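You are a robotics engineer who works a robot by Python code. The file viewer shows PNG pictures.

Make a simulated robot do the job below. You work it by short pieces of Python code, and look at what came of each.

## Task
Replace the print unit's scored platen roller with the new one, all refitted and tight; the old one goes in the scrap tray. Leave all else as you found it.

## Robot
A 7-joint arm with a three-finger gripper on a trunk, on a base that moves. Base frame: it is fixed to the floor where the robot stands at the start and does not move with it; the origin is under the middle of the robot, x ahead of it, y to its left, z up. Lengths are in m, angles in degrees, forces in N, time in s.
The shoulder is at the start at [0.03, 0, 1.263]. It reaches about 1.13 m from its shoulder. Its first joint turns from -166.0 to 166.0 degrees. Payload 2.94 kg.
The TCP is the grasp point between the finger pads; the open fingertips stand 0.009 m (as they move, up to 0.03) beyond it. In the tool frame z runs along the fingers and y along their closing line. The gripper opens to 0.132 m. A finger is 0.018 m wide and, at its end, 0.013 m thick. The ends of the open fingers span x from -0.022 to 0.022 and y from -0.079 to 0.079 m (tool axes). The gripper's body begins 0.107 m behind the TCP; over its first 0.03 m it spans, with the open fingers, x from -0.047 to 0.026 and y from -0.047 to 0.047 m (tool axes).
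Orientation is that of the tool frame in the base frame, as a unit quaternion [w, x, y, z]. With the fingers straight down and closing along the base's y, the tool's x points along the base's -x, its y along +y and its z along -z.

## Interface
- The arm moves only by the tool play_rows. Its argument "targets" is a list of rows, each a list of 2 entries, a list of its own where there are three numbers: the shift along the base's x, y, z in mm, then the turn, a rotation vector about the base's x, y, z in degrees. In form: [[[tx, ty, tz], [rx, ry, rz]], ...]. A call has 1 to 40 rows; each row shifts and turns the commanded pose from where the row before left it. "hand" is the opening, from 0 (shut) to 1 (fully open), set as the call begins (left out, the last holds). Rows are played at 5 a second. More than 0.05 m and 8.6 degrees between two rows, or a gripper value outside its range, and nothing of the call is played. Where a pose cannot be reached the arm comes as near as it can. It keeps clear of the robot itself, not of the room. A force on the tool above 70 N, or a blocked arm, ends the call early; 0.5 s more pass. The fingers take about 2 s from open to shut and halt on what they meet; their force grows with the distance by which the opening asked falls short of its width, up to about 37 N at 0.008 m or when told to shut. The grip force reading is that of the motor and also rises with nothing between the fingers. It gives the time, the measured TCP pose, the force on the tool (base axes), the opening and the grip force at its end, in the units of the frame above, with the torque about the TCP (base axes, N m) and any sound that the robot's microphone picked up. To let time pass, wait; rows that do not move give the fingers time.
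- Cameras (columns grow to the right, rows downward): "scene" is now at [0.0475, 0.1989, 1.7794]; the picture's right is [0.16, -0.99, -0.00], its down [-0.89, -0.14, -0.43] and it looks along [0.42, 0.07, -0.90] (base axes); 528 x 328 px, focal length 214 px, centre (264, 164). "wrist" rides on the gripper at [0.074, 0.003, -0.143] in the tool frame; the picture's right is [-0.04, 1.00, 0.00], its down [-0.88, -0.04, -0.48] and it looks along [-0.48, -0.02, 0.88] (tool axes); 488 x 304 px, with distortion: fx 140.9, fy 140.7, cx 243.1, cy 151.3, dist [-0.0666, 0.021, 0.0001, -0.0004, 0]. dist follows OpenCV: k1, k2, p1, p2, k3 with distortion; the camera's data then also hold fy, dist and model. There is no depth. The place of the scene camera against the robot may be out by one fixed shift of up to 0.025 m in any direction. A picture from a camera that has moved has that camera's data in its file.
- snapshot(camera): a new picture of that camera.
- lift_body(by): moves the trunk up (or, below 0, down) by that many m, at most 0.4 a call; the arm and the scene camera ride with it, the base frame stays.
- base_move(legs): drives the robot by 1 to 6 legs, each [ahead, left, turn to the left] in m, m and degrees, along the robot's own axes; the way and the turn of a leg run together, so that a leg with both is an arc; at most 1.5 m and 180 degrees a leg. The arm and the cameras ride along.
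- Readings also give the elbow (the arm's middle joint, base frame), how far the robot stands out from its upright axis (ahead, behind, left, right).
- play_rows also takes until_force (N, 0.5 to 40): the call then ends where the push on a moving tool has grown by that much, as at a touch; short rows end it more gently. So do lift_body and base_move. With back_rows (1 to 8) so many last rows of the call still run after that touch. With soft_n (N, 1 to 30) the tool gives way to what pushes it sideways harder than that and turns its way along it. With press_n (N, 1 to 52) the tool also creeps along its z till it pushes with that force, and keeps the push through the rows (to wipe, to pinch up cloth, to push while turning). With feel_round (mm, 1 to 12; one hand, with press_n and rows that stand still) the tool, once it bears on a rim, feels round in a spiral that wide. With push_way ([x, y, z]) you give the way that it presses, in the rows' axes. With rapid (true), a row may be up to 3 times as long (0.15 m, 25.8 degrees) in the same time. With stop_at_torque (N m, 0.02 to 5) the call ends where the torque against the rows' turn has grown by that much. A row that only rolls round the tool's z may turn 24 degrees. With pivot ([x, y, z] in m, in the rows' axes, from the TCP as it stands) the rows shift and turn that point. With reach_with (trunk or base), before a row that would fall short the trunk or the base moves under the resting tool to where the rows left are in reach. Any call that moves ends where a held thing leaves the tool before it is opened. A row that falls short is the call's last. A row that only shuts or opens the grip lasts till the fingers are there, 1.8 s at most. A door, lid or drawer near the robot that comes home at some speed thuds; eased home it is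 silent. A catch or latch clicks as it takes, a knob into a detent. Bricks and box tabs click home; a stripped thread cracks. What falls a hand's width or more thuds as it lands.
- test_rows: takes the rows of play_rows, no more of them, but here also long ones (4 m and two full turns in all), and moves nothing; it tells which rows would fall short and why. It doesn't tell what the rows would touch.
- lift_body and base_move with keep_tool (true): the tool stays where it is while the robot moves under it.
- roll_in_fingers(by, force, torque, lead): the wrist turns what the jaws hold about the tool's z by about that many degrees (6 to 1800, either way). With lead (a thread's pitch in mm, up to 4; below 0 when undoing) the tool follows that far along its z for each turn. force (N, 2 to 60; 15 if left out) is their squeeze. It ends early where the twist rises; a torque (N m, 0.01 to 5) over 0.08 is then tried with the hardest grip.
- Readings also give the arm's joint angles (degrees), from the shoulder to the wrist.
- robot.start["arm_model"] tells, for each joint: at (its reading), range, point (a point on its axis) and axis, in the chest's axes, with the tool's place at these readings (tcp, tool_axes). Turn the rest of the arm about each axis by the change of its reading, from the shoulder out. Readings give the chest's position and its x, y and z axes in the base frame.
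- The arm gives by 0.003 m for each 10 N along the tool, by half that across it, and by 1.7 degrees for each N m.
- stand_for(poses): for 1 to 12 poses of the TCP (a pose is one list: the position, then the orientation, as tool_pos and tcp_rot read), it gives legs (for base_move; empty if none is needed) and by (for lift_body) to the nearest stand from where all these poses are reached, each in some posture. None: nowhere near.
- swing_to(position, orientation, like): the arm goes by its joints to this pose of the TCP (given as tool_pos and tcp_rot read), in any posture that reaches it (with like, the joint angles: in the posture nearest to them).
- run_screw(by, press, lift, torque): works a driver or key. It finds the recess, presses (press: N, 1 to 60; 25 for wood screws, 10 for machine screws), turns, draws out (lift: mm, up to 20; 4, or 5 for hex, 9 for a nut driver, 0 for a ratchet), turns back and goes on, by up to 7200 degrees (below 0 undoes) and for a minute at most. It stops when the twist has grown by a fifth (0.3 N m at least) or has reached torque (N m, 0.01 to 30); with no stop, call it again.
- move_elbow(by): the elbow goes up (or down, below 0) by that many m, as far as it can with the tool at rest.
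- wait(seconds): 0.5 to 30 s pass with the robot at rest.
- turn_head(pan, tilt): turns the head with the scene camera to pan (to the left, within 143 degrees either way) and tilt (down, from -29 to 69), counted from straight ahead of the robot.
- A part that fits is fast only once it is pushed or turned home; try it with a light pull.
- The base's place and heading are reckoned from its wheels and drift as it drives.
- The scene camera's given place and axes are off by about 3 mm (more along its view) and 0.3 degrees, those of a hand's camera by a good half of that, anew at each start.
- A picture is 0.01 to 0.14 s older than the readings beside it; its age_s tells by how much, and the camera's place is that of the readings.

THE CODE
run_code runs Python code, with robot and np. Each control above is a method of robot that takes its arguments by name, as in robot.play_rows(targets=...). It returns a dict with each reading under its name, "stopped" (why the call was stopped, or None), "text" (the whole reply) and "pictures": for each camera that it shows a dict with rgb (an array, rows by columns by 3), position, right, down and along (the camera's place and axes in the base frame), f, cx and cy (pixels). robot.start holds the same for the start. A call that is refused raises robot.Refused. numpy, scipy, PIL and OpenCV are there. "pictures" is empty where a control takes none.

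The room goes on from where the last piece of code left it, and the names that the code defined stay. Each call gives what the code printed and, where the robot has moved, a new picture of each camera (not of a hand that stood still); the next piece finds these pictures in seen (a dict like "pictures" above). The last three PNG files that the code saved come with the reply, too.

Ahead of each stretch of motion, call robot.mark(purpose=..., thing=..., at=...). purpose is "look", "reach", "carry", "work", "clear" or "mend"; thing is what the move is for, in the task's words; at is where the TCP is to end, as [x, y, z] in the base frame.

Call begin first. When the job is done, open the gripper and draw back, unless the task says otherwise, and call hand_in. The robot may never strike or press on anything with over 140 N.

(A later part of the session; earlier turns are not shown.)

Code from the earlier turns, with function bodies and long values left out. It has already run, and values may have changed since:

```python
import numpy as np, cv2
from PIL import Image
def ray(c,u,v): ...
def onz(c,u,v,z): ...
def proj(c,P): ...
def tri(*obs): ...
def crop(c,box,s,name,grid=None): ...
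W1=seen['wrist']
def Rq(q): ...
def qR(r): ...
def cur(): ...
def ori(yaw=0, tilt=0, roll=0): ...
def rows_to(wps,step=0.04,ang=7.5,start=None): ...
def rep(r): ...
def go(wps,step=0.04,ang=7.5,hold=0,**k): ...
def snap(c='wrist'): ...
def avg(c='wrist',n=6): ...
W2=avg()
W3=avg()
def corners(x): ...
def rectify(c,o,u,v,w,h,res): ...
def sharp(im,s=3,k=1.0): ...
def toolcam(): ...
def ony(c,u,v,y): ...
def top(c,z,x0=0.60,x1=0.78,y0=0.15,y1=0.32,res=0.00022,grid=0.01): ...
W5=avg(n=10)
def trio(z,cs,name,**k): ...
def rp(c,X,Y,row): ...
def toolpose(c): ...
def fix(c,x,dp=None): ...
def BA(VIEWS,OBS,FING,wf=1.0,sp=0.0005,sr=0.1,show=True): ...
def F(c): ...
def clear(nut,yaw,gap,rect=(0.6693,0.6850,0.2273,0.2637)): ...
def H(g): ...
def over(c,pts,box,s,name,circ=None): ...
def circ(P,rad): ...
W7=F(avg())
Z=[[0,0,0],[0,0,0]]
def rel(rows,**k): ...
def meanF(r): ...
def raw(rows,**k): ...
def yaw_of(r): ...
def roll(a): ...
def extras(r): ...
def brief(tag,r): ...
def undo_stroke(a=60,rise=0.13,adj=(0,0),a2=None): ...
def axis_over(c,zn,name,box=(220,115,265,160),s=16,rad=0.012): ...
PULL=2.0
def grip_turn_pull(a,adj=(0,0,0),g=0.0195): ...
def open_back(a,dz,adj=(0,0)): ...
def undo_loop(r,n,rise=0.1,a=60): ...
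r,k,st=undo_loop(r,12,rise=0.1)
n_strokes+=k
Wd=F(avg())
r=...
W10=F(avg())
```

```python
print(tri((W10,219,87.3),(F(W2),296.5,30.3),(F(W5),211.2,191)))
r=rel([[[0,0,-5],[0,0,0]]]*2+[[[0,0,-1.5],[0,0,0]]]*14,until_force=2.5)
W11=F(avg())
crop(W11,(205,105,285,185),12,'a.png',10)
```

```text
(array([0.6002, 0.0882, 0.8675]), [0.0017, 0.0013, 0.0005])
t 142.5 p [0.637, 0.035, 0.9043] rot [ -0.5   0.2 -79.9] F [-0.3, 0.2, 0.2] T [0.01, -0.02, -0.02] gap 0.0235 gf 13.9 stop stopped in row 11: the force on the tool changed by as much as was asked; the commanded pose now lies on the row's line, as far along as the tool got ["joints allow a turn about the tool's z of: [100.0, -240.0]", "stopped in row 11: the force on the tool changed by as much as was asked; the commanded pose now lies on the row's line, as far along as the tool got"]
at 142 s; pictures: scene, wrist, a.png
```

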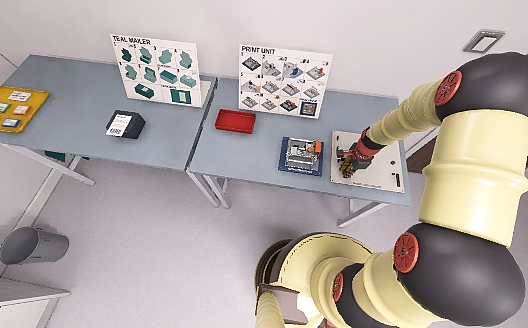

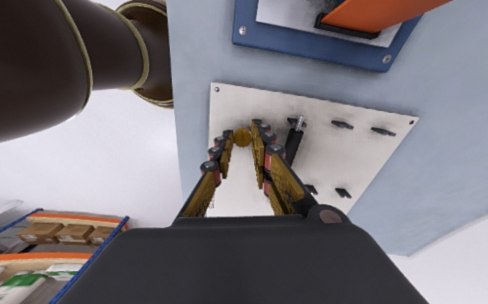

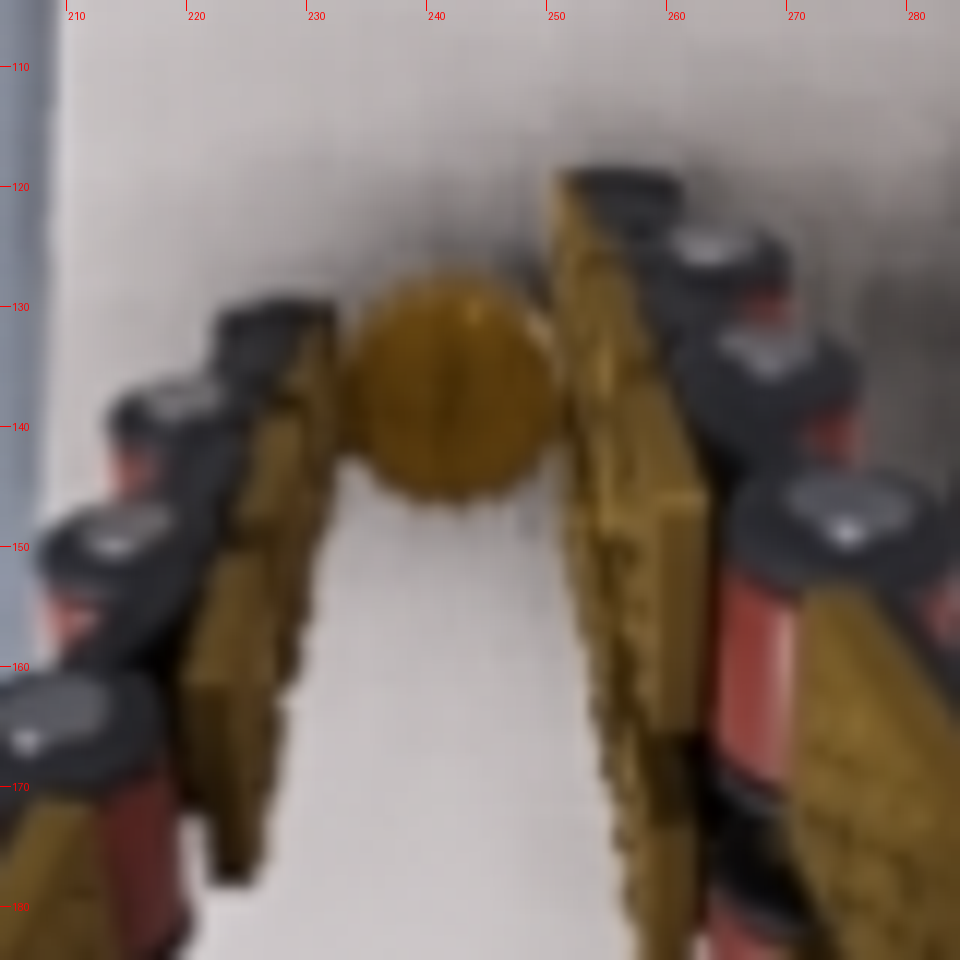

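```python
PLACE_L=cur()
robot.mark(purpose="clear",thing="left thumb nut",at=[0.637,0.035,0.935])
r=rel([Z,[[0,0,8],[0,0,0]],[[0,0,17],[0,0,0]]],hand=H(0.034))
W12=F(avg(n=4))
robot.mark(purpose="reach",thing="right thumb nut",at=[0.6967,0.2095,0.969])
r=go([([0.65,0.07,0.985],ori(yaw=-85)),([0.69,0.19,0.995],ori(yaw=-98)),([0.6967,0.2095,0.982],ori(yaw=-100),0.015)],hold=1)
W13=F(avg())
Image.fromarray(np.hstack([axis_over(W12,0.882,'a.png',box=(205,105,285,195),s=9),axis_over(W13,0.9465,'a.png',box=(205,95,285,185),s=9)])).save('a.png')
```

```text
t 144.0 p [0.636, 0.0342, 0.9303] rot [ -0.5   0.2 -79.9] F [-0.7, -0.6, -0.4] T [-0.01, -0.02, 0.01] gap 0.0341 gf 0.2 stop None ["joints allow a turn about the tool's z of: [100.0, -240.0]"]
t 146.7 p [0.6982, 0.2111, 0.982] rot [  0.3  -0.1 -99.8] F [1.1, 0.8, -0.1] T [0.06, -0.01, 0.0] gap 0.0341 gf 0.1 stop None ["joints allow a turn about the tool's z of: [60.0, -280.0]"]
at 147 s; pictures: scene, wrist, a.png
```

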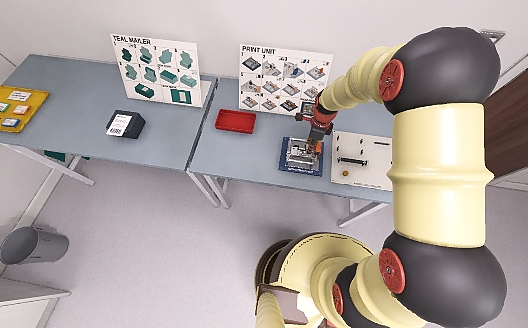

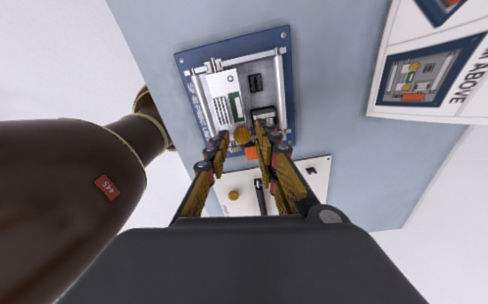

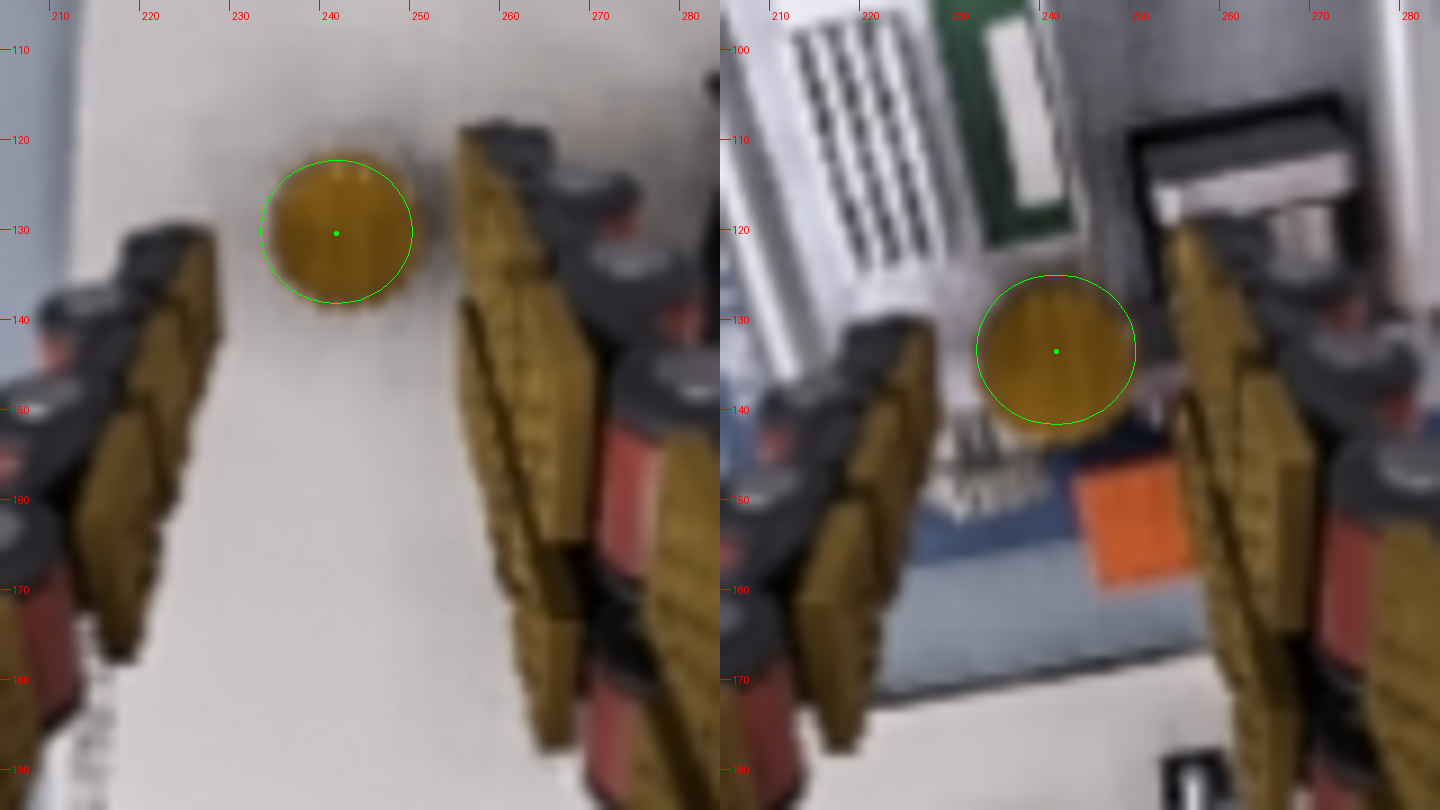

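```python
crop(W13,(195,55,265,125),14,'b.png',5)
P=onz(W13,241.9,135.7,0.9465);print(P,P-cur()[0])
r=go([([P[0],P[1],0.977],ori(yaw=-100)),([P[0],P[1],0.9695],None,0.005)],until_force=4)
W14=F(avg())
axis_over(W14,0.9465,'a.png',box=(205,95,285,185),s=10);None
```

```text
[0.69795246 0.20813735 0.9465    ] [-0.00024754 -0.00296265 -0.0355    ]
t 147.8 p [0.697, 0.2072, 0.9685] rot [   0.    0. -100.] F [0.3, -0.7, 0.2] T [0.03, -0.03, 0.01] gap 0.0341 gf 0.0 stop None ["joints allow a turn about the tool's z of: [60.0, -280.0]"]
at 148 s; pictures: scene, wrist, b.png, a.png
```

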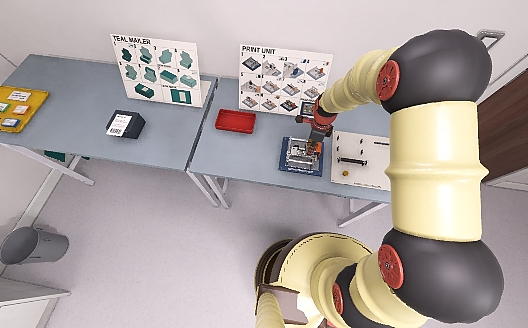

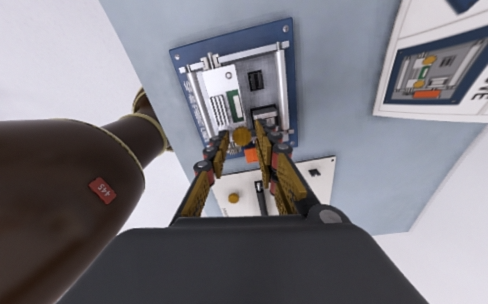

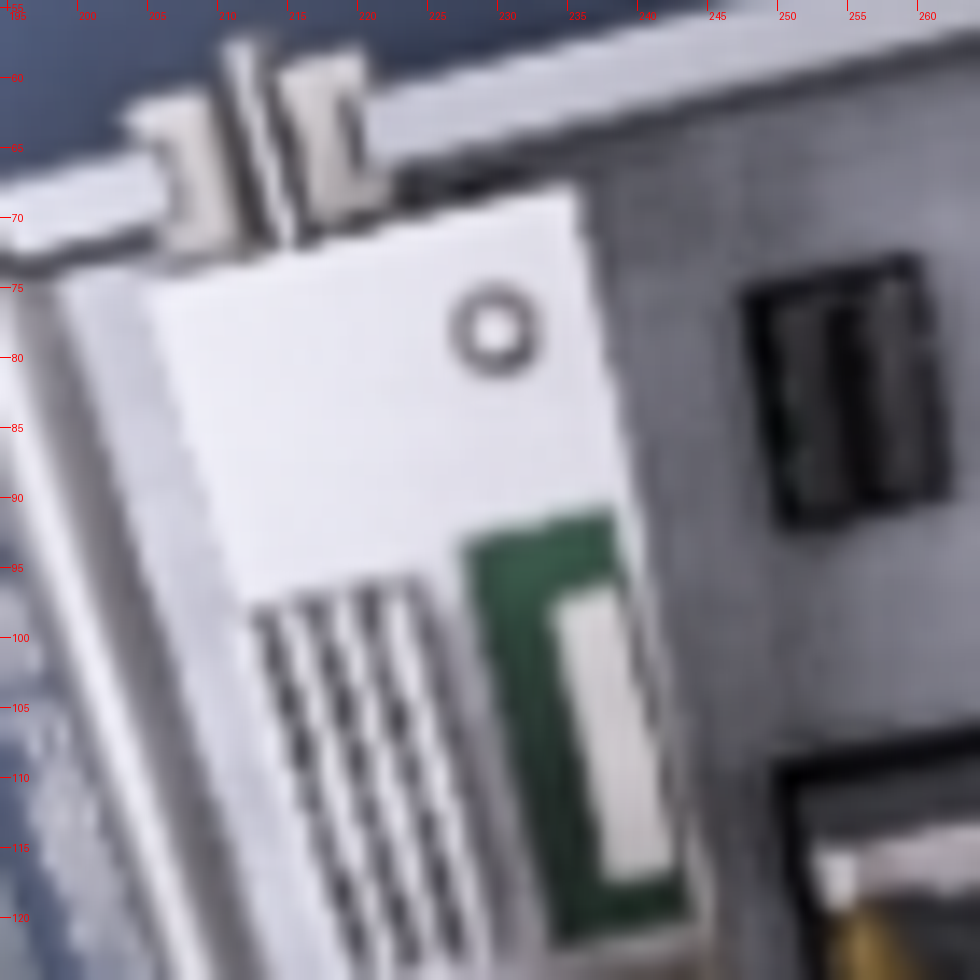

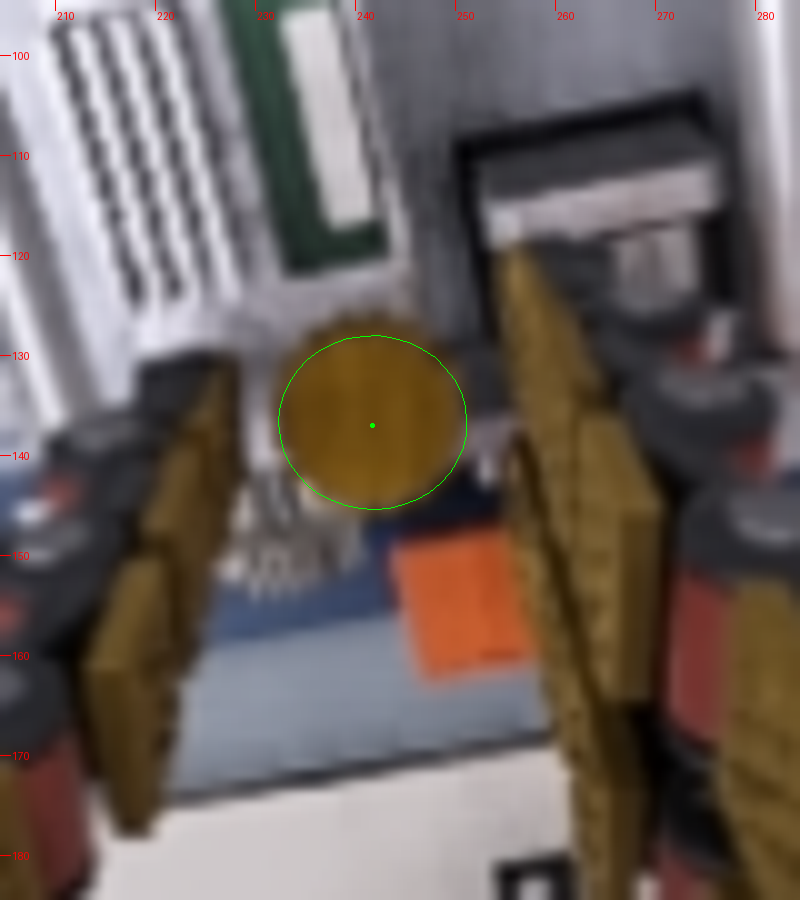

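```python
robot.mark(purpose="work",thing="right thumb nut (undo)",at=[0.697,0.209,0.969])
r=raw([[[0,0.9,0.6],[0,0,0]],Z,Z,Z,Z],hand=H(0.017));brief('grip',r)
s_=robot.snapshot(camera='wrist');print(s_.keys())
def tq(n=12):
    a=[robot.snapshot(camera='wrist') for _ in range(n)]
    if 'ft_torque' not in a[0]: return None
    return np.mean([x['ft_force']+x['ft_torque'] for x in a],0).round(3),np.std([x['ft_torque'][2] for x in a]).round(3)
print(tq())
for a in (2,3,5):
    r=raw([[[0,0,0],[0,0,a]]]);brief('t',r);print(tq())
r=raw(roll(50)+[[[0,0,PULL],[0,0,0]],Z,Z,Z]);brief('s1',r);print(tq())
nR=1
```

```text
grip t 149.7 [0.6966, 0.2074, 0.9695] yaw -100.1 F [-1.52  0.63  0.  ] T [0.02, 0.01, -0.01] gap 0.0234 gf 22.0 None []
dict_keys(['stopped', 'text', 'taken', 'pictures'])
None
t t 150.2 [0.6966, 0.2074, 0.9695] yaw -98.4 F [-4.1  1.1  1.4] T [-0.01, 0.03, -0.11] gap 0.0234 gf 21.5 None []
None
t t 150.6 [0.6966, 0.2074, 0.9695] yaw -95.6 F [-5.1  0.3  2.6] T [0.01, 0.2, -0.08] gap 0.0234 gf 21.7 None []
None
t t 151.3 [0.6967, 0.2073, 0.9694] yaw -90.3 F [-4.7 -1.2  2.4] T [0.02, 0.02, -0.06] gap 0.0234 gf 21.9 None []
None
s1 t 152.7 [0.697, 0.2071, 0.9696] yaw -40.3 F [-3.5   0.53 -2.5 ] T [0.0, 0.16, 0.01] gap 0.0234 gf 21.6 None []
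None
at 153 s; pictures: scene, wrist
```

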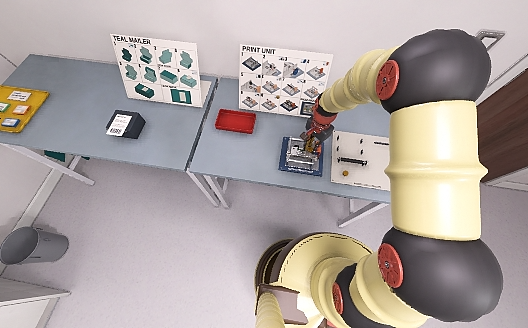

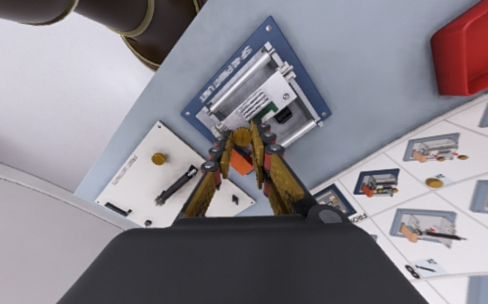

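```python
f=meanF(r);dz=-PULL+0.6
for i in range(17):
    open_back(-60,dz,adj=tuple(np.clip(f[:2]*0.12,-0.6,0.6)));dz=0.15
    if i<16:
        r=raw([Z]+roll(60),hand=H(0.0195));brief('undo',r)
    else: r=grip_turn_pull(60)
    f=meanF(r);nR+=1
    if r['stopped'] or np.linalg.norm(f)>12 or r['finger_gap']<0.022: break
print(nR)
Wd=F(avg());axis_over(Wd,0.949,'a.png',box=(205,95,285,185),s=10);None
```

```text
undo t 157.0 [0.6968, 0.2081, 0.9688] yaw -39.9 F [-2.3 -3.2  2.6] T [0.05, -0.06, -0.03] gap 0.0237 gf 14.2 None []
undo t 160.9 [0.6973, 0.2078, 0.9692] yaw -39.9 F [-0.4 -4.   1.9] T [0.01, -0.02, -0.05] gap 0.0235 gf 14.6 None []
undo t 164.7 [0.6978, 0.2073, 0.9701] yaw -39.9 F [-0.2  1.2  0.5] T [0.06, -0.05, -0.01] gap 0.0237 gf 14.0 None []
undo t 168.1 [0.698, 0.2071, 0.9701] yaw -40.0 F [0.4 1.8 1.7] T [0.03, -0.01, -0.03] gap 0.0234 gf 13.8 None []
undo t 171.8 [0.6963, 0.2067, 0.9709] yaw -40.0 F [ 1.8 -1.1  2.2] T [-0.03, -0.01, -0.04] gap 0.0234 gf 13.9 None []
undo t 175.6 [0.697, 0.208, 0.9705] yaw -40.0 F [ 0.9 -0.7  1.7] T [0.01, -0.06, -0.02] gap 0.0241 gf 17.3 None []
undo t 179.3 [0.6969, 0.2082, 0.9706] yaw -40.0 F [-0.8  3.   0.1] T [0.04, 0.0, 0.01] gap 0.0238 gf 14.8 None []
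undo t 183.2 [0.6965, 0.2068, 0.9705] yaw -40.1 F [ 0.1 -2.5  1.8] T [-0.02, -0.01, -0.04] gap 0.0239 gf 14.7 None []
undo t 186.9 [0.6962, 0.208, 0.9703] yaw -40.1 F [-0.6  1.3 -0.4] T [0.02, -0.02, -0.02] gap 0.0235 gf 12.9 None []
undo t 190.5 [0.6962, 0.208, 0.97] yaw -40.2 F [-0.7  0.6  0.4] T [0.02, 0.02, -0.01] gap 0.0231 gf 13.7 None []
undo t 194.1 [0.6974, 0.2074, 0.9718] yaw -40.1 F [0.8 1.6 2. ] T [0.02, -0.01, -0.05] gap 0.0234 gf 13.8 None []
undo t 197.8 [0.6955, 0.2087, 0.9701] yaw -40.0 F [-3.8  0.4  2.2] T [-0.05, 0.17, 0.0] gap 0.0236 gf 14.3 None []
undo t 202.4 [0.698, 0.2073, 0.9709] yaw -39.8 F [ 2.2 -4.1  2.5] T [-0.04, -0.05, -0.02] gap 0.0235 gf 13.8 None []
undo t 206.6 [0.6964, 0.2077, 0.9709] yaw -40.0 F [0.4 0.9 1.5] T [0.06, -0.05, -0.02] gap 0.0235 gf 13.8 None []
undo t 210.4 [0.6966, 0.2077, 0.9705] yaw -40.1 F [-0.1  0.7  0. ] T [0.04, -0.01, 0.0] gap 0.0239 gf 14.4 None []
undo t 214.2 [0.6976, 0.2075, 0.9698] yaw -39.8 F [ 2.4 -1.9 -0.4] T [-0.06, -0.02, -0.04] gap 0.0237 gf 13.8 None []
undo t 218.5 [0.6977, 0.2078, 0.9712] yaw -39.6 F [ 1.71  1.17 -5.55] T [0.04, -0.03, -0.01] gap 0.0234 gf 14.7 None []
18
at 219 s; pictures: scene, wrist, a.png
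```

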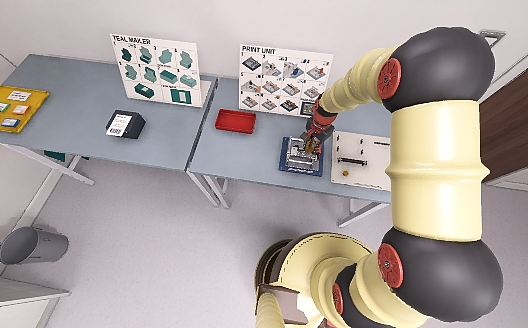

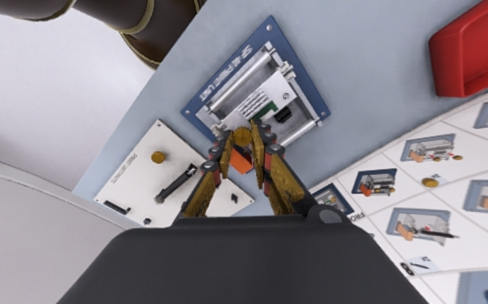

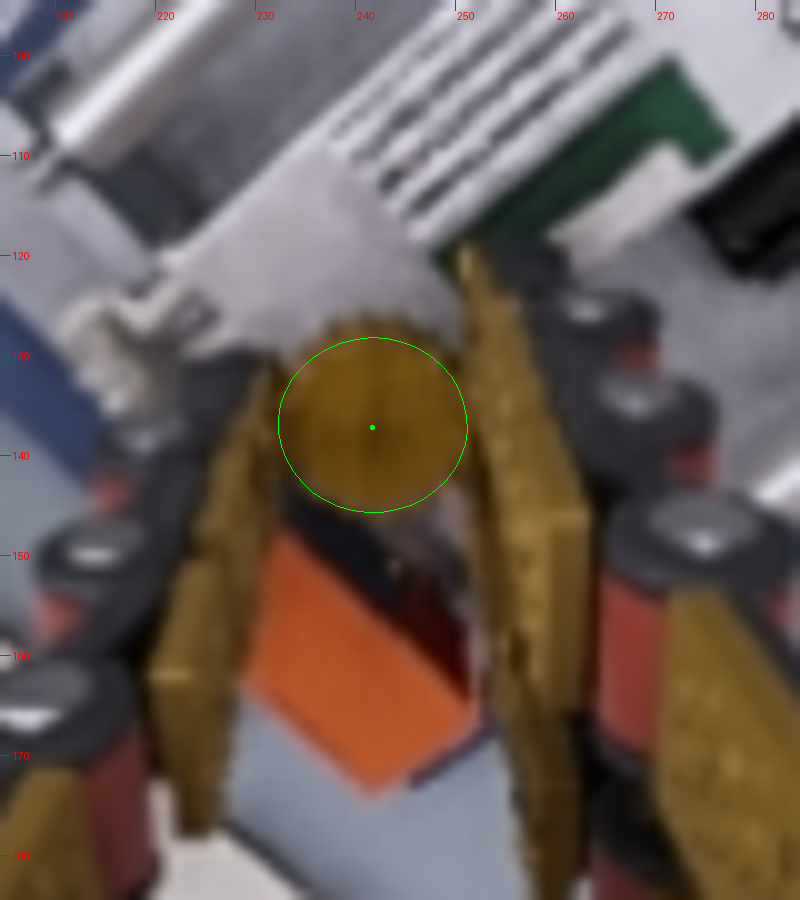

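```python
r,k,st=undo_loop(r,12,rise=0.15);nR+=k
print(nR,st)
Wd=F(avg());axis_over(Wd,0.954,'a.png',box=(205,95,285,185),s=10);None
```

```text
undo t 223.0 [0.6958, 0.2086, 0.9714] yaw -40.1 F [-1.49  3.77 -2.61] T [0.05, 0.03, -0.03] gap 0.0232 gf 14.3 None []
undo t 228.2 [0.6974, 0.2089, 0.9719] yaw -40.1 F [-0.32  0.92 -2.68] T [0.01, 0.0, -0.02] gap 0.0232 gf 14.0 None []
undo t 232.8 [0.6966, 0.2078, 0.9707] yaw -39.8 F [-2.86  0.06 -2.48] T [0.07, 0.0, -0.03] gap 0.0233 gf 14.2 None []
undo t 236.9 [0.697, 0.2074, 0.9708] yaw -40.0 F [-0.47  0.68 -5.55] T [0.03, -0.06, 0.01] gap 0.0231 gf 13.8 None []
undo t 241.4 [0.6965, 0.2071, 0.9719] yaw -40.2 F [-0.31  1.41 -5.94] T [0.03, -0.01, 0.01] gap 0.0231 gf 14.2 None []
back! t 244.2 [0.6958, 0.2097, 0.9714] yaw -100.3 F [-2.   0.1  0.5] T [-0.02, 0.0, 0.02] gap 0.0302 gf 0.0 None []
undo t 246.8 [0.6966, 0.2082, 0.9731] yaw -40.1 F [-1.51  0.02  0.15] T [0.0, 0.04, 0.0] gap 0.0237 gf 14.4 None []
 more t 247.6 [0.6959, 0.2086, 0.9731] yaw -40.1 F [-3.2   0.59 -0.36] T [-0.01, 0.14, 0.05] gap 0.0237 gf 14.0 None []
24 free
at 248 s; pictures: scene, wrist, a.png
```

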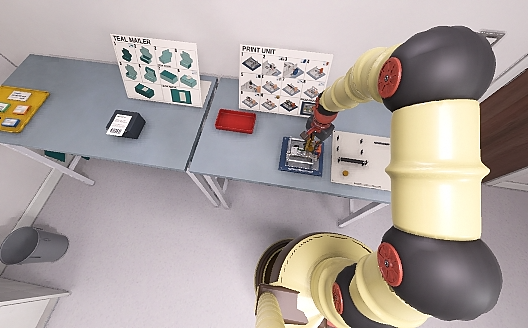

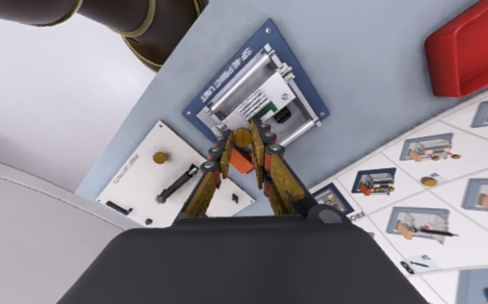

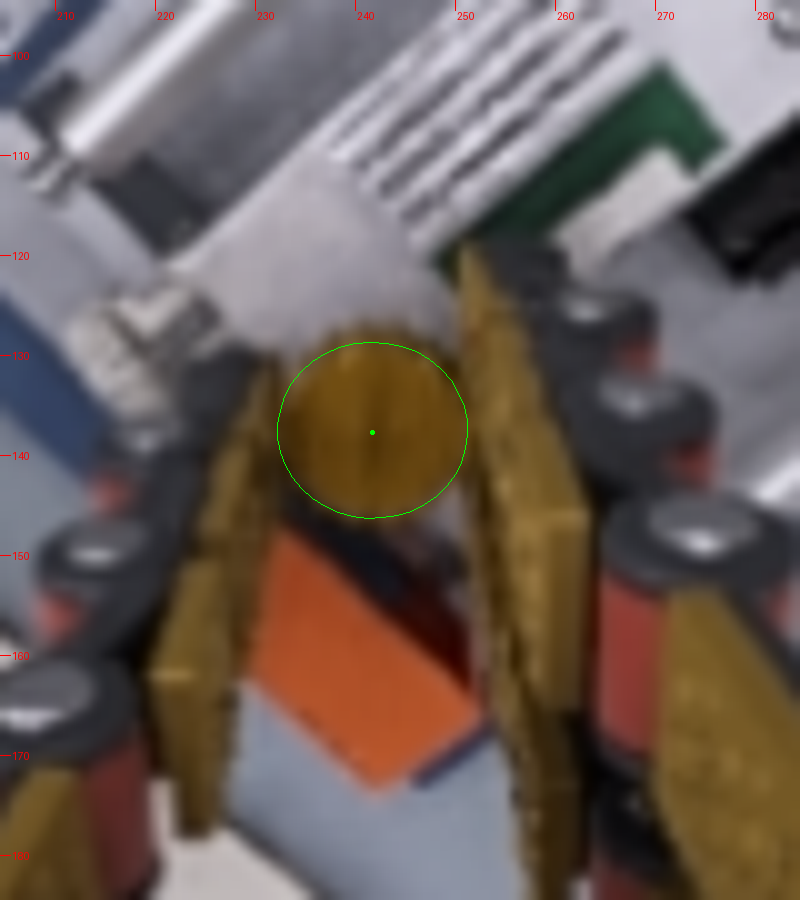

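```python
WR_free=Wd
robot.mark(purpose="carry",thing="right thumb nut",at=[0.637,-0.035,0.904])
r=rel([[[-0.8,0,2],[0,0,0]],[[0,0,3],[0,0,0]],[[0,0,4],[0,0,0]],[[0,0,5],[0,0,0]],[[0,0,5],[0,0,0]]],until_force=7)
if not r['stopped'] and r['finger_gap']>0.022 and np.linalg.norm(r['ft_force'])<2:
    r=go([([0.69,0.18,1.003],None,0.03),([0.645,0.02,0.99],None),([0.637,-0.035,0.95],None,0.03),([0.637,-0.035,0.915],None,0.02)])
    r=rel([[[0,0,-3],[0,0,0]]]+[[[0,0,-1.5],[0,0,0]]]*10,until_force=2.5)
W15=F(avg())
crop(W15,(100,20,400,260),4,'a.png',10)
```

```text
t 249.0 p [0.6957, 0.2073, 0.995] rot [  0.1   0.1 -40.1] F [-0.1, 0.1, -0.6] T [0.0, -0.02, 0.0] gap 0.0237 gf 13.8 stop None ["joints allow a turn about the tool's z of: [120.0, -220.0]"]
t 252.4 p [0.6365, -0.0321, 0.9142] rot [  0.2   0.2 -40.1] F [-0.5, -0.9, 0.4] T [-0.03, -0.04, 0.0] gap 0.0237 gf 13.5 stop None ["joints allow a turn about the tool's z of: [150.0, -190.0]"]
t 254.4 p [0.6385, -0.035, 0.9041] rot [  0.2   0.2 -40.1] F [-0.6, 1.3, -1.0] T [0.03, -0.03, -0.02] gap 0.0237 gf 14.0 stop stopped in row 8: the force on the tool changed by as much as was asked; the commanded pose now lies on the row's line, as far along as the tool got ["joints allow a turn about the tool's z of: [150.0, -190.0]", "stopped in row 8: the force on the tool changed by as much as was asked; the commanded pose now lies on the row's line, as far along as the tool got"]
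at 254 s; pictures: scene, wrist, a.png
```

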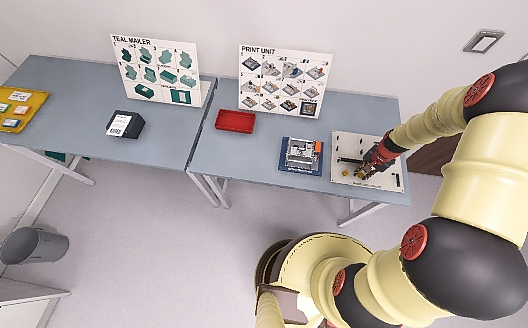

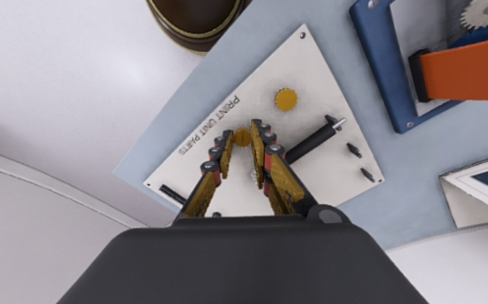

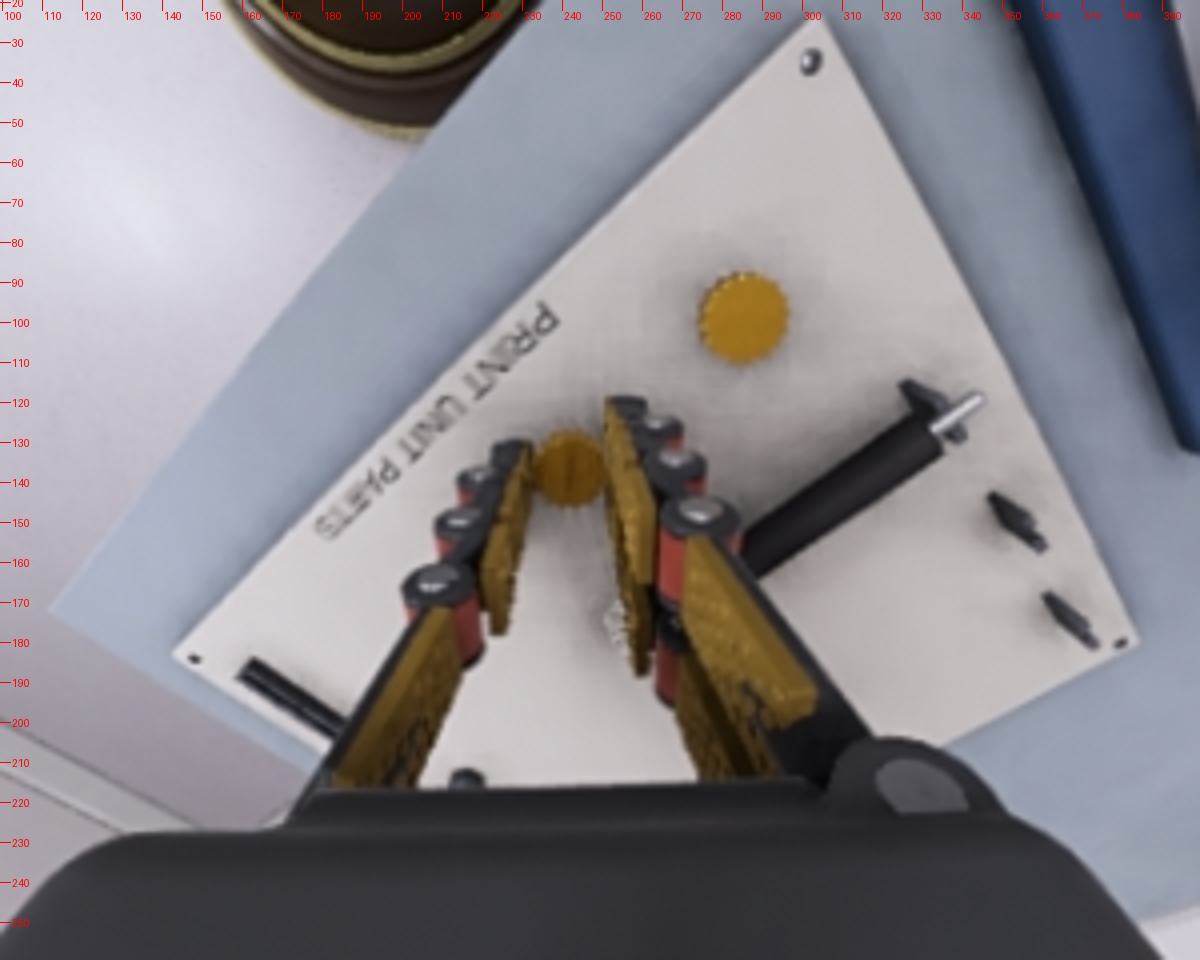

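```python
PLACE_R=cur()
W2f,W3f,W5f,W1f=F(W2),F(W3),F(W5),F(W1)
crop(W2f,(345,70,405,115),20,'a.png',5)
kw=dict(x0=0.58,x1=0.87,y0=-0.26,y1=0.11,res=0.00045,grid=0.02)
Image.fromarray(np.vstack([np.hstack([top(c,0.867,**kw) for c in cs]) for cs in ((W2f,W3f),(W7,W1f))])).save('b.png')
```

```text
at 254 s; pictures: a.png, b.png
```

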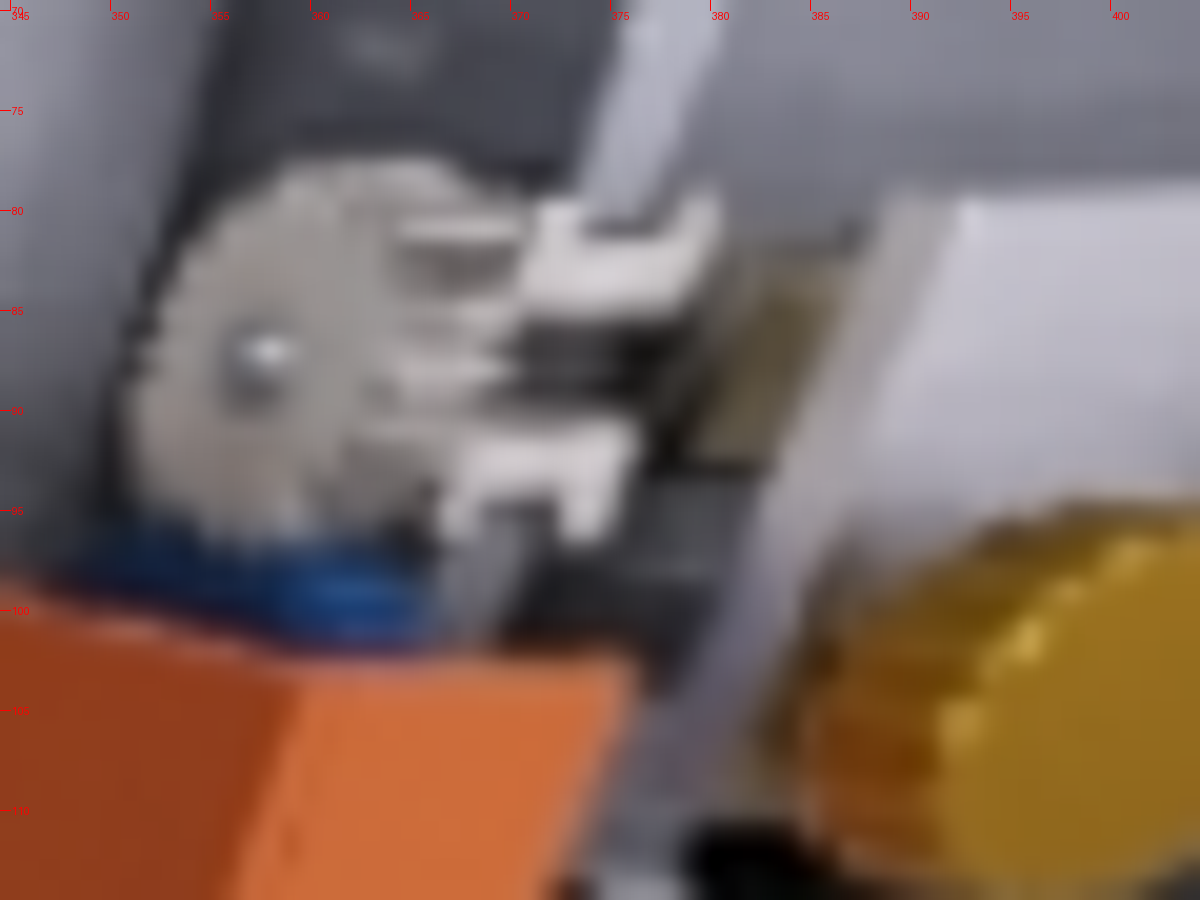

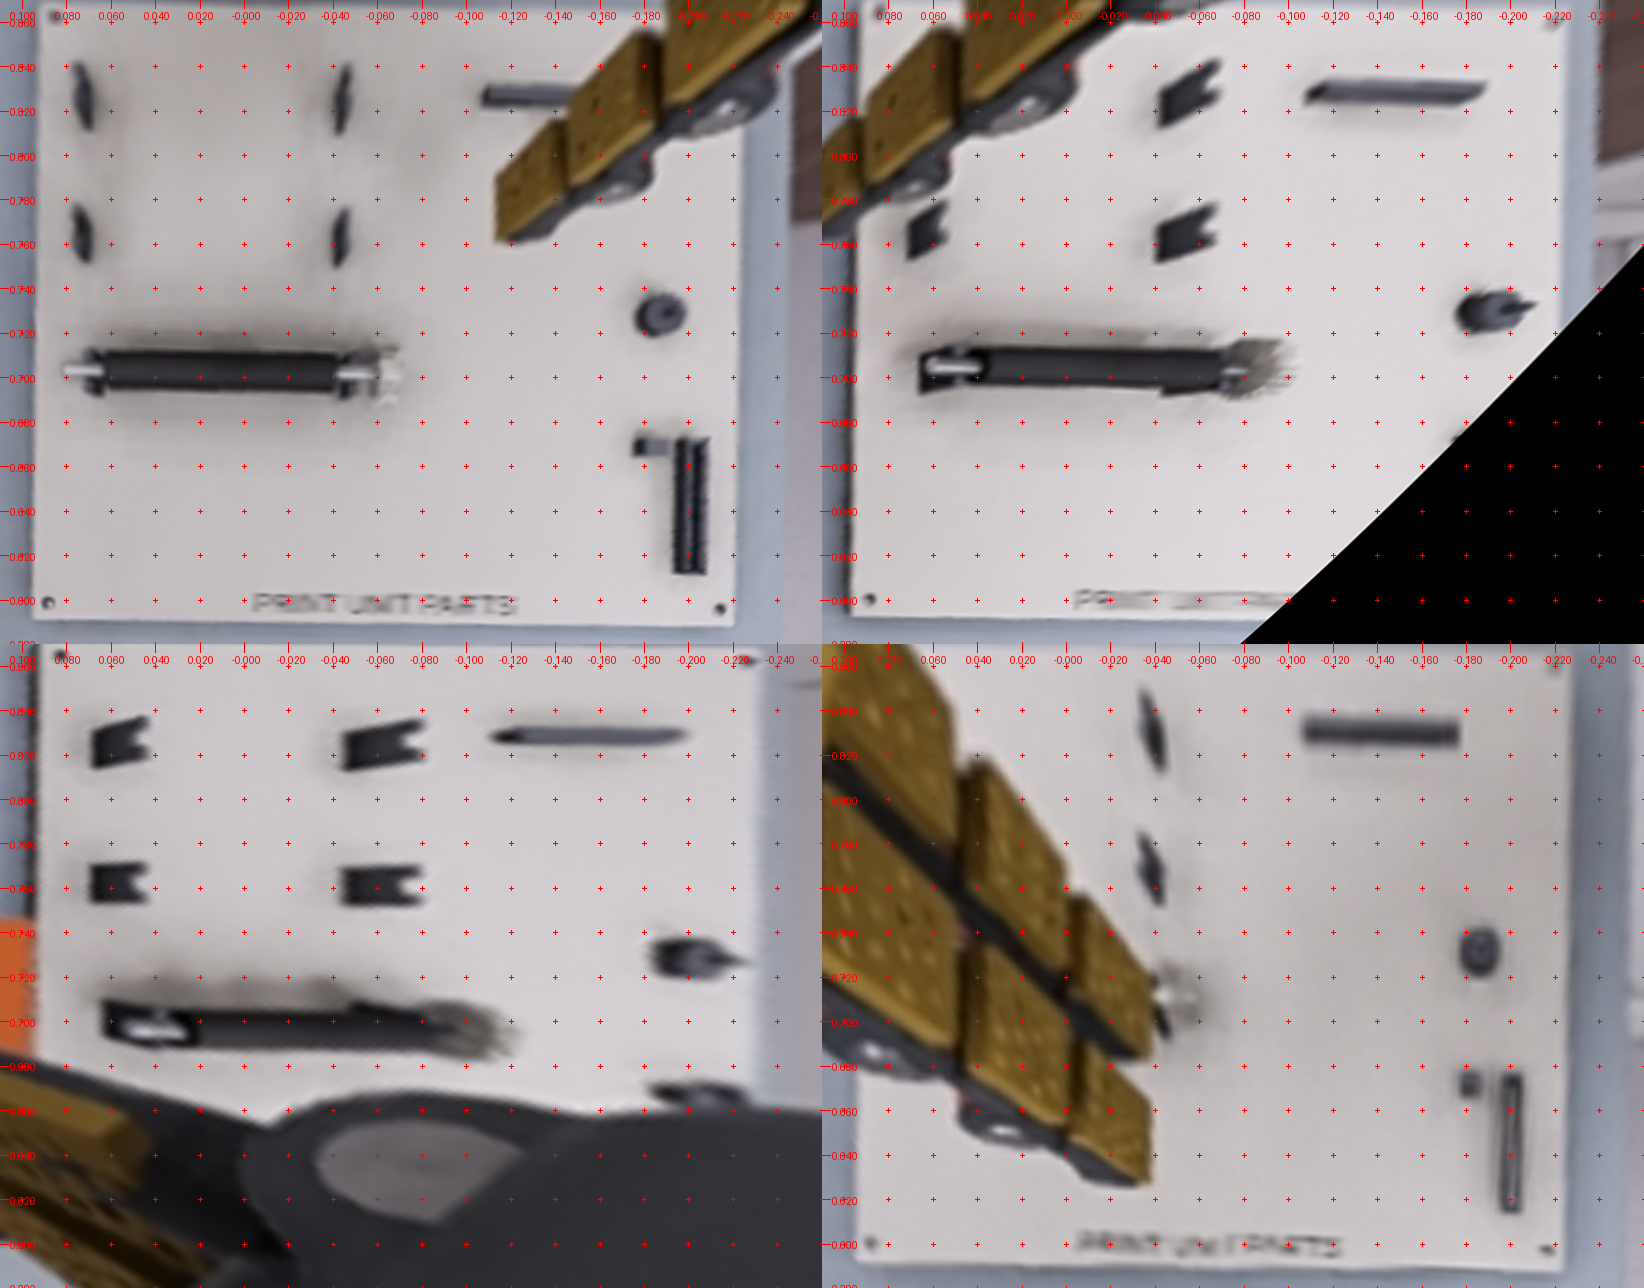

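```python
for n,uv in dict(plate_top=(392.5,79.3),plate_bot=(388.3,79.3),strip_bot_f=(382.3,83.5),strip_bot_r=(379,92.7),strip_top_f=(387,83)).items():
    print(n,ony(W2f,*uv,0.1992).round(4),ony(W2f,*uv,0.2025).round(4))
print('gear end',tri((W2f,357.3,87.8),(W3f,190.5,94.5)))
print('shaft left end',tri((W3f,290.5,91.2),(W5f,234,104.3),(W13,212,57.5)))
print('front roller right end',tri((W2f,374.5,63),(W3f,198.5,70)))
print('bearing',tri((W2f,371.3,79.5),(W3f,198.8,86)))
crop(W15,(420,0,488,50),14,'a.png',5)
crop(W2f,(165,150,205,178),20,'b.png',5)
print(proj(W3f,[[0.8275,-0.107,0.867],[0.8275,-0.177,0.867]]),proj(W7,[[0.8275,-0.107,0.867],[0.8275,-0.177,0.867]]))
```

```text
plate_top [0.6658 0.1992 0.931 ] [0.666  0.2025 0.9277]
plate_bot [0.6658 0.1992 0.9253] [0.666  0.2025 0.9219]
strip_bot_f [0.6711 0.1992 0.9191] [0.6713 0.2025 0.9156]
strip_bot_r [0.6829 0.1992 0.9195] [0.6833 0.2025 0.916 ]
strip_top_f [0.6702 0.1992 0.9256] [0.6705 0.2025 0.9222]
gear end (array([0.6766, 0.1699, 0.9135]), [0.0004, 0.0004])
shaft left end (array([0.6796, 0.311 , 0.9083]), [0.0012, 0.0007, 0.0016])
front roller right end (array([0.6465, 0.1859, 0.9099]), [0.0005, 0.0005])
bearing (array([0.6661, 0.1845, 0.9158]), [0.0004, 0.0004])
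[[ 97.17308965 167.50366501]
 [ 68.9297856  168.44922421]] [[405.878304   179.11602866]
 [418.03237555 192.47729022]]
at 254 s; pictures: a.png, b.png
```

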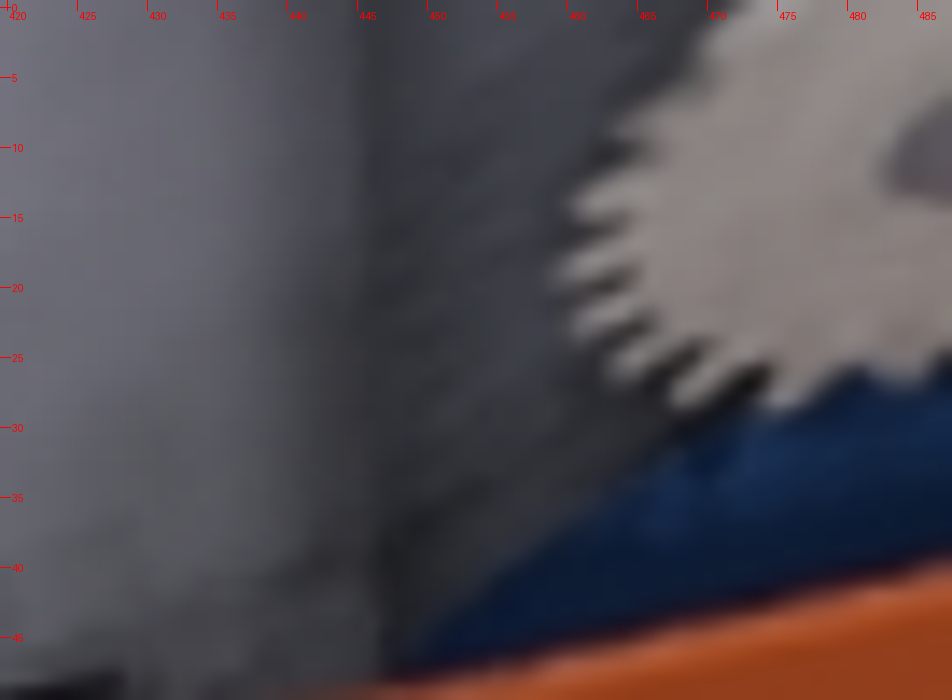

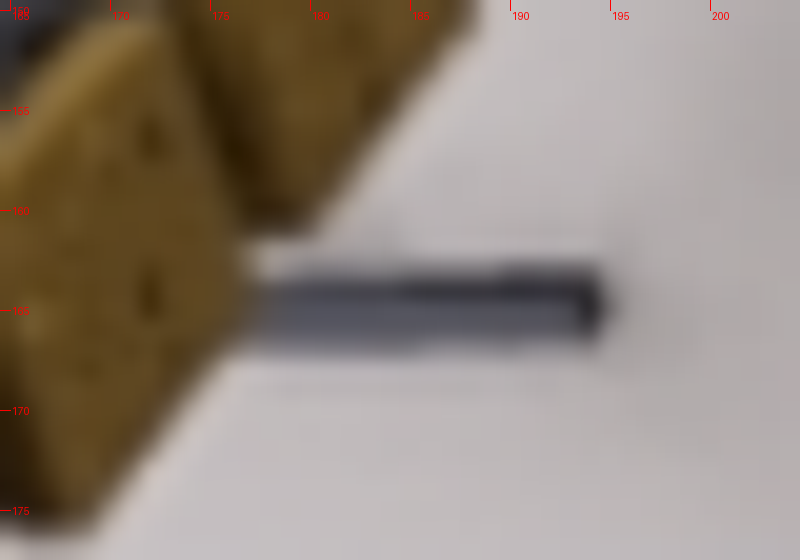

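```python
robot.mark(purpose="clear",thing="right thumb nut",at=[0.638,-0.035,0.93])
r=rel([Z,[[0,0,8],[0,0,0]],[[0,0,17],[0,0,0]]],hand=H(0.034))
W16=F(avg(n=4))
robot.mark(purpose="reach",thing="print head",at=[0.6855,0.245,0.953])
r=go([([0.645,0.02,0.98],ori(yaw=-52)),([0.68,0.21,0.995],ori(yaw=-86)),([0.6855,0.245,0.978],ori(yaw=-90.5),0.015)],hold=1,hand=H(0.049))
W17=F(avg(n=10))
Image.fromarray(top(W17,0.9313,x0=0.645,x1=0.725,y0=0.16,y1=0.33,res=0.00012)).save('a.png')
axis_over(W16,0.882,'b.png',box=(205,95,285,185),s=7);None
```

```text
t 255.9 p [0.6377, -0.0343, 0.93] rot [  0.2   0.2 -40.1] F [0.3, -0.2, -0.3] T [0.0, 0.02, 0.0] gap 0.0337 gf 0.0 stop None ["joints allow a turn about the tool's z of: [150.0, -190.0]"]
t 258.9 p [0.6852, 0.2466, 0.9767] rot [ -0.4   0.  -90.3] F [-0.8, -0.2, 0.1] T [0.02, 0.0, 0.0] gap 0.0488 gf 0.0 stop None ["joints allow a turn about the tool's z of: [60.0, -270.0]"]
at 259 s; pictures: scene, wrist, a.png, b.png
```

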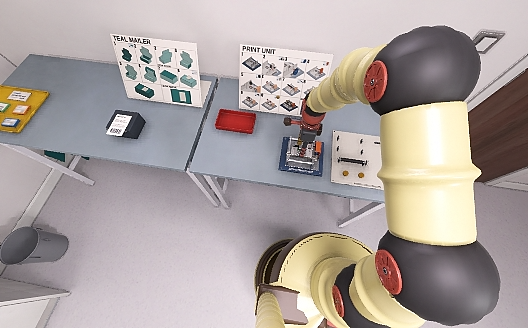

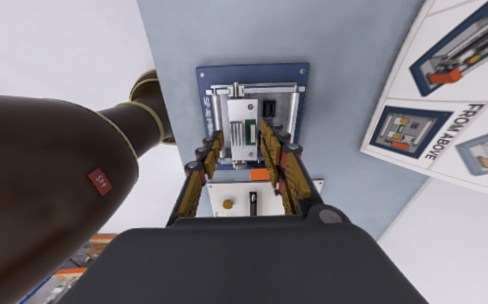

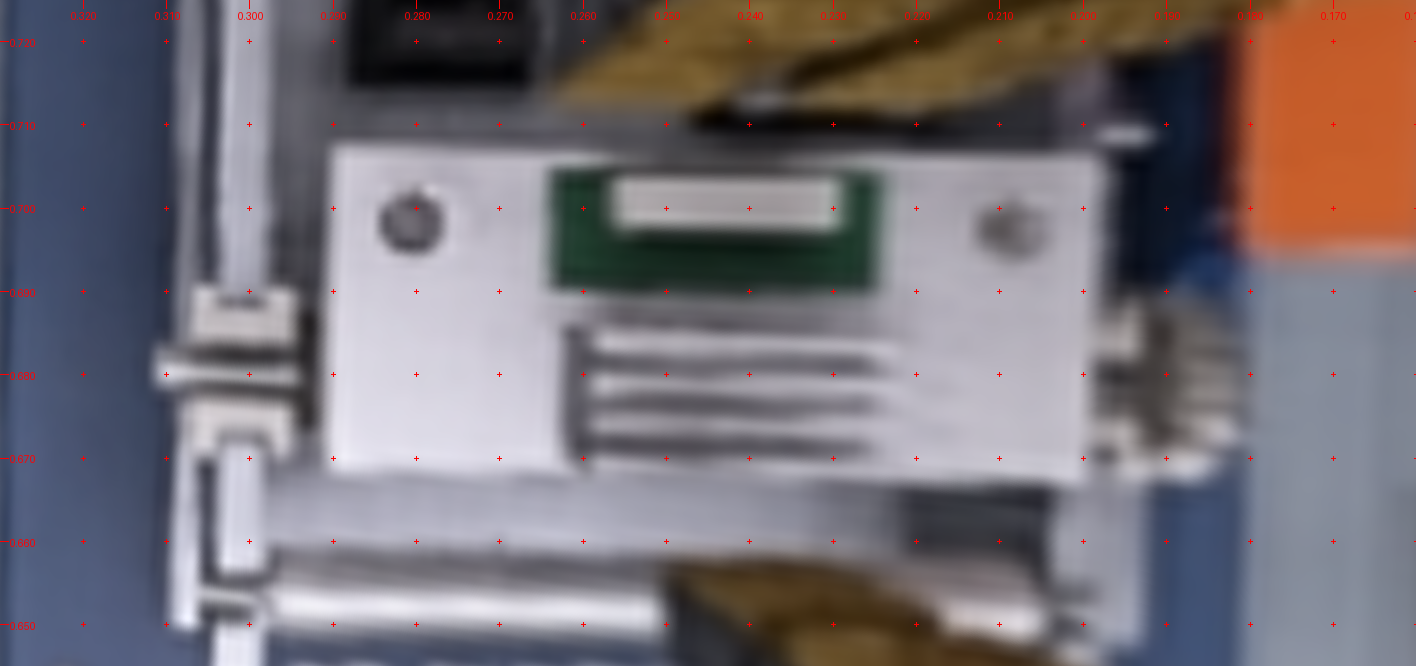

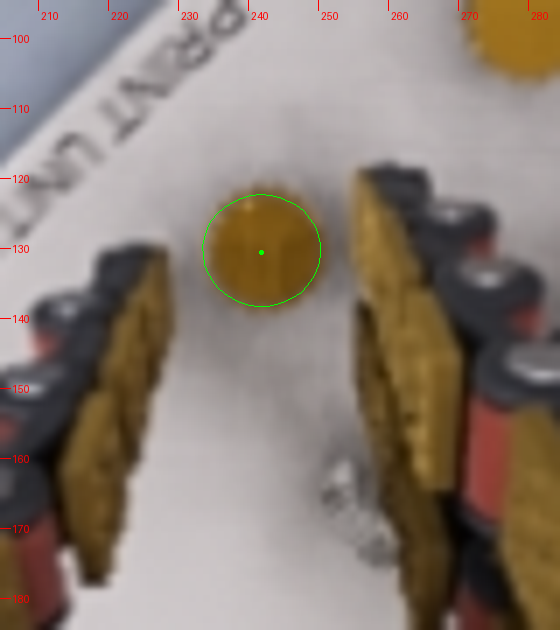

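```python
r=go([([0.6873,0.2443,0.968],ori(yaw=-90.6),0.009),([0.6873,0.2443,0.952],None,0.004)],until_force=4)
W18=F(avg(n=6))
Image.fromarray(top(W18,0.9313,x0=0.645,x1=0.725,y0=0.16,y1=0.33,res=0.00012)).save('a.png')
```

```text
t 260.8 p [0.6877, 0.2437, 0.953] rot [ -0.1  -0.4 -90.7] F [-0.4, -0.5, 0.7] T [0.01, -0.03, -0.06] gap 0.0488 gf 0.1 stop None ["joints allow a turn about the tool's z of: [60.0, -270.0]"]
at 261 s; pictures: scene, wrist, a.png
```

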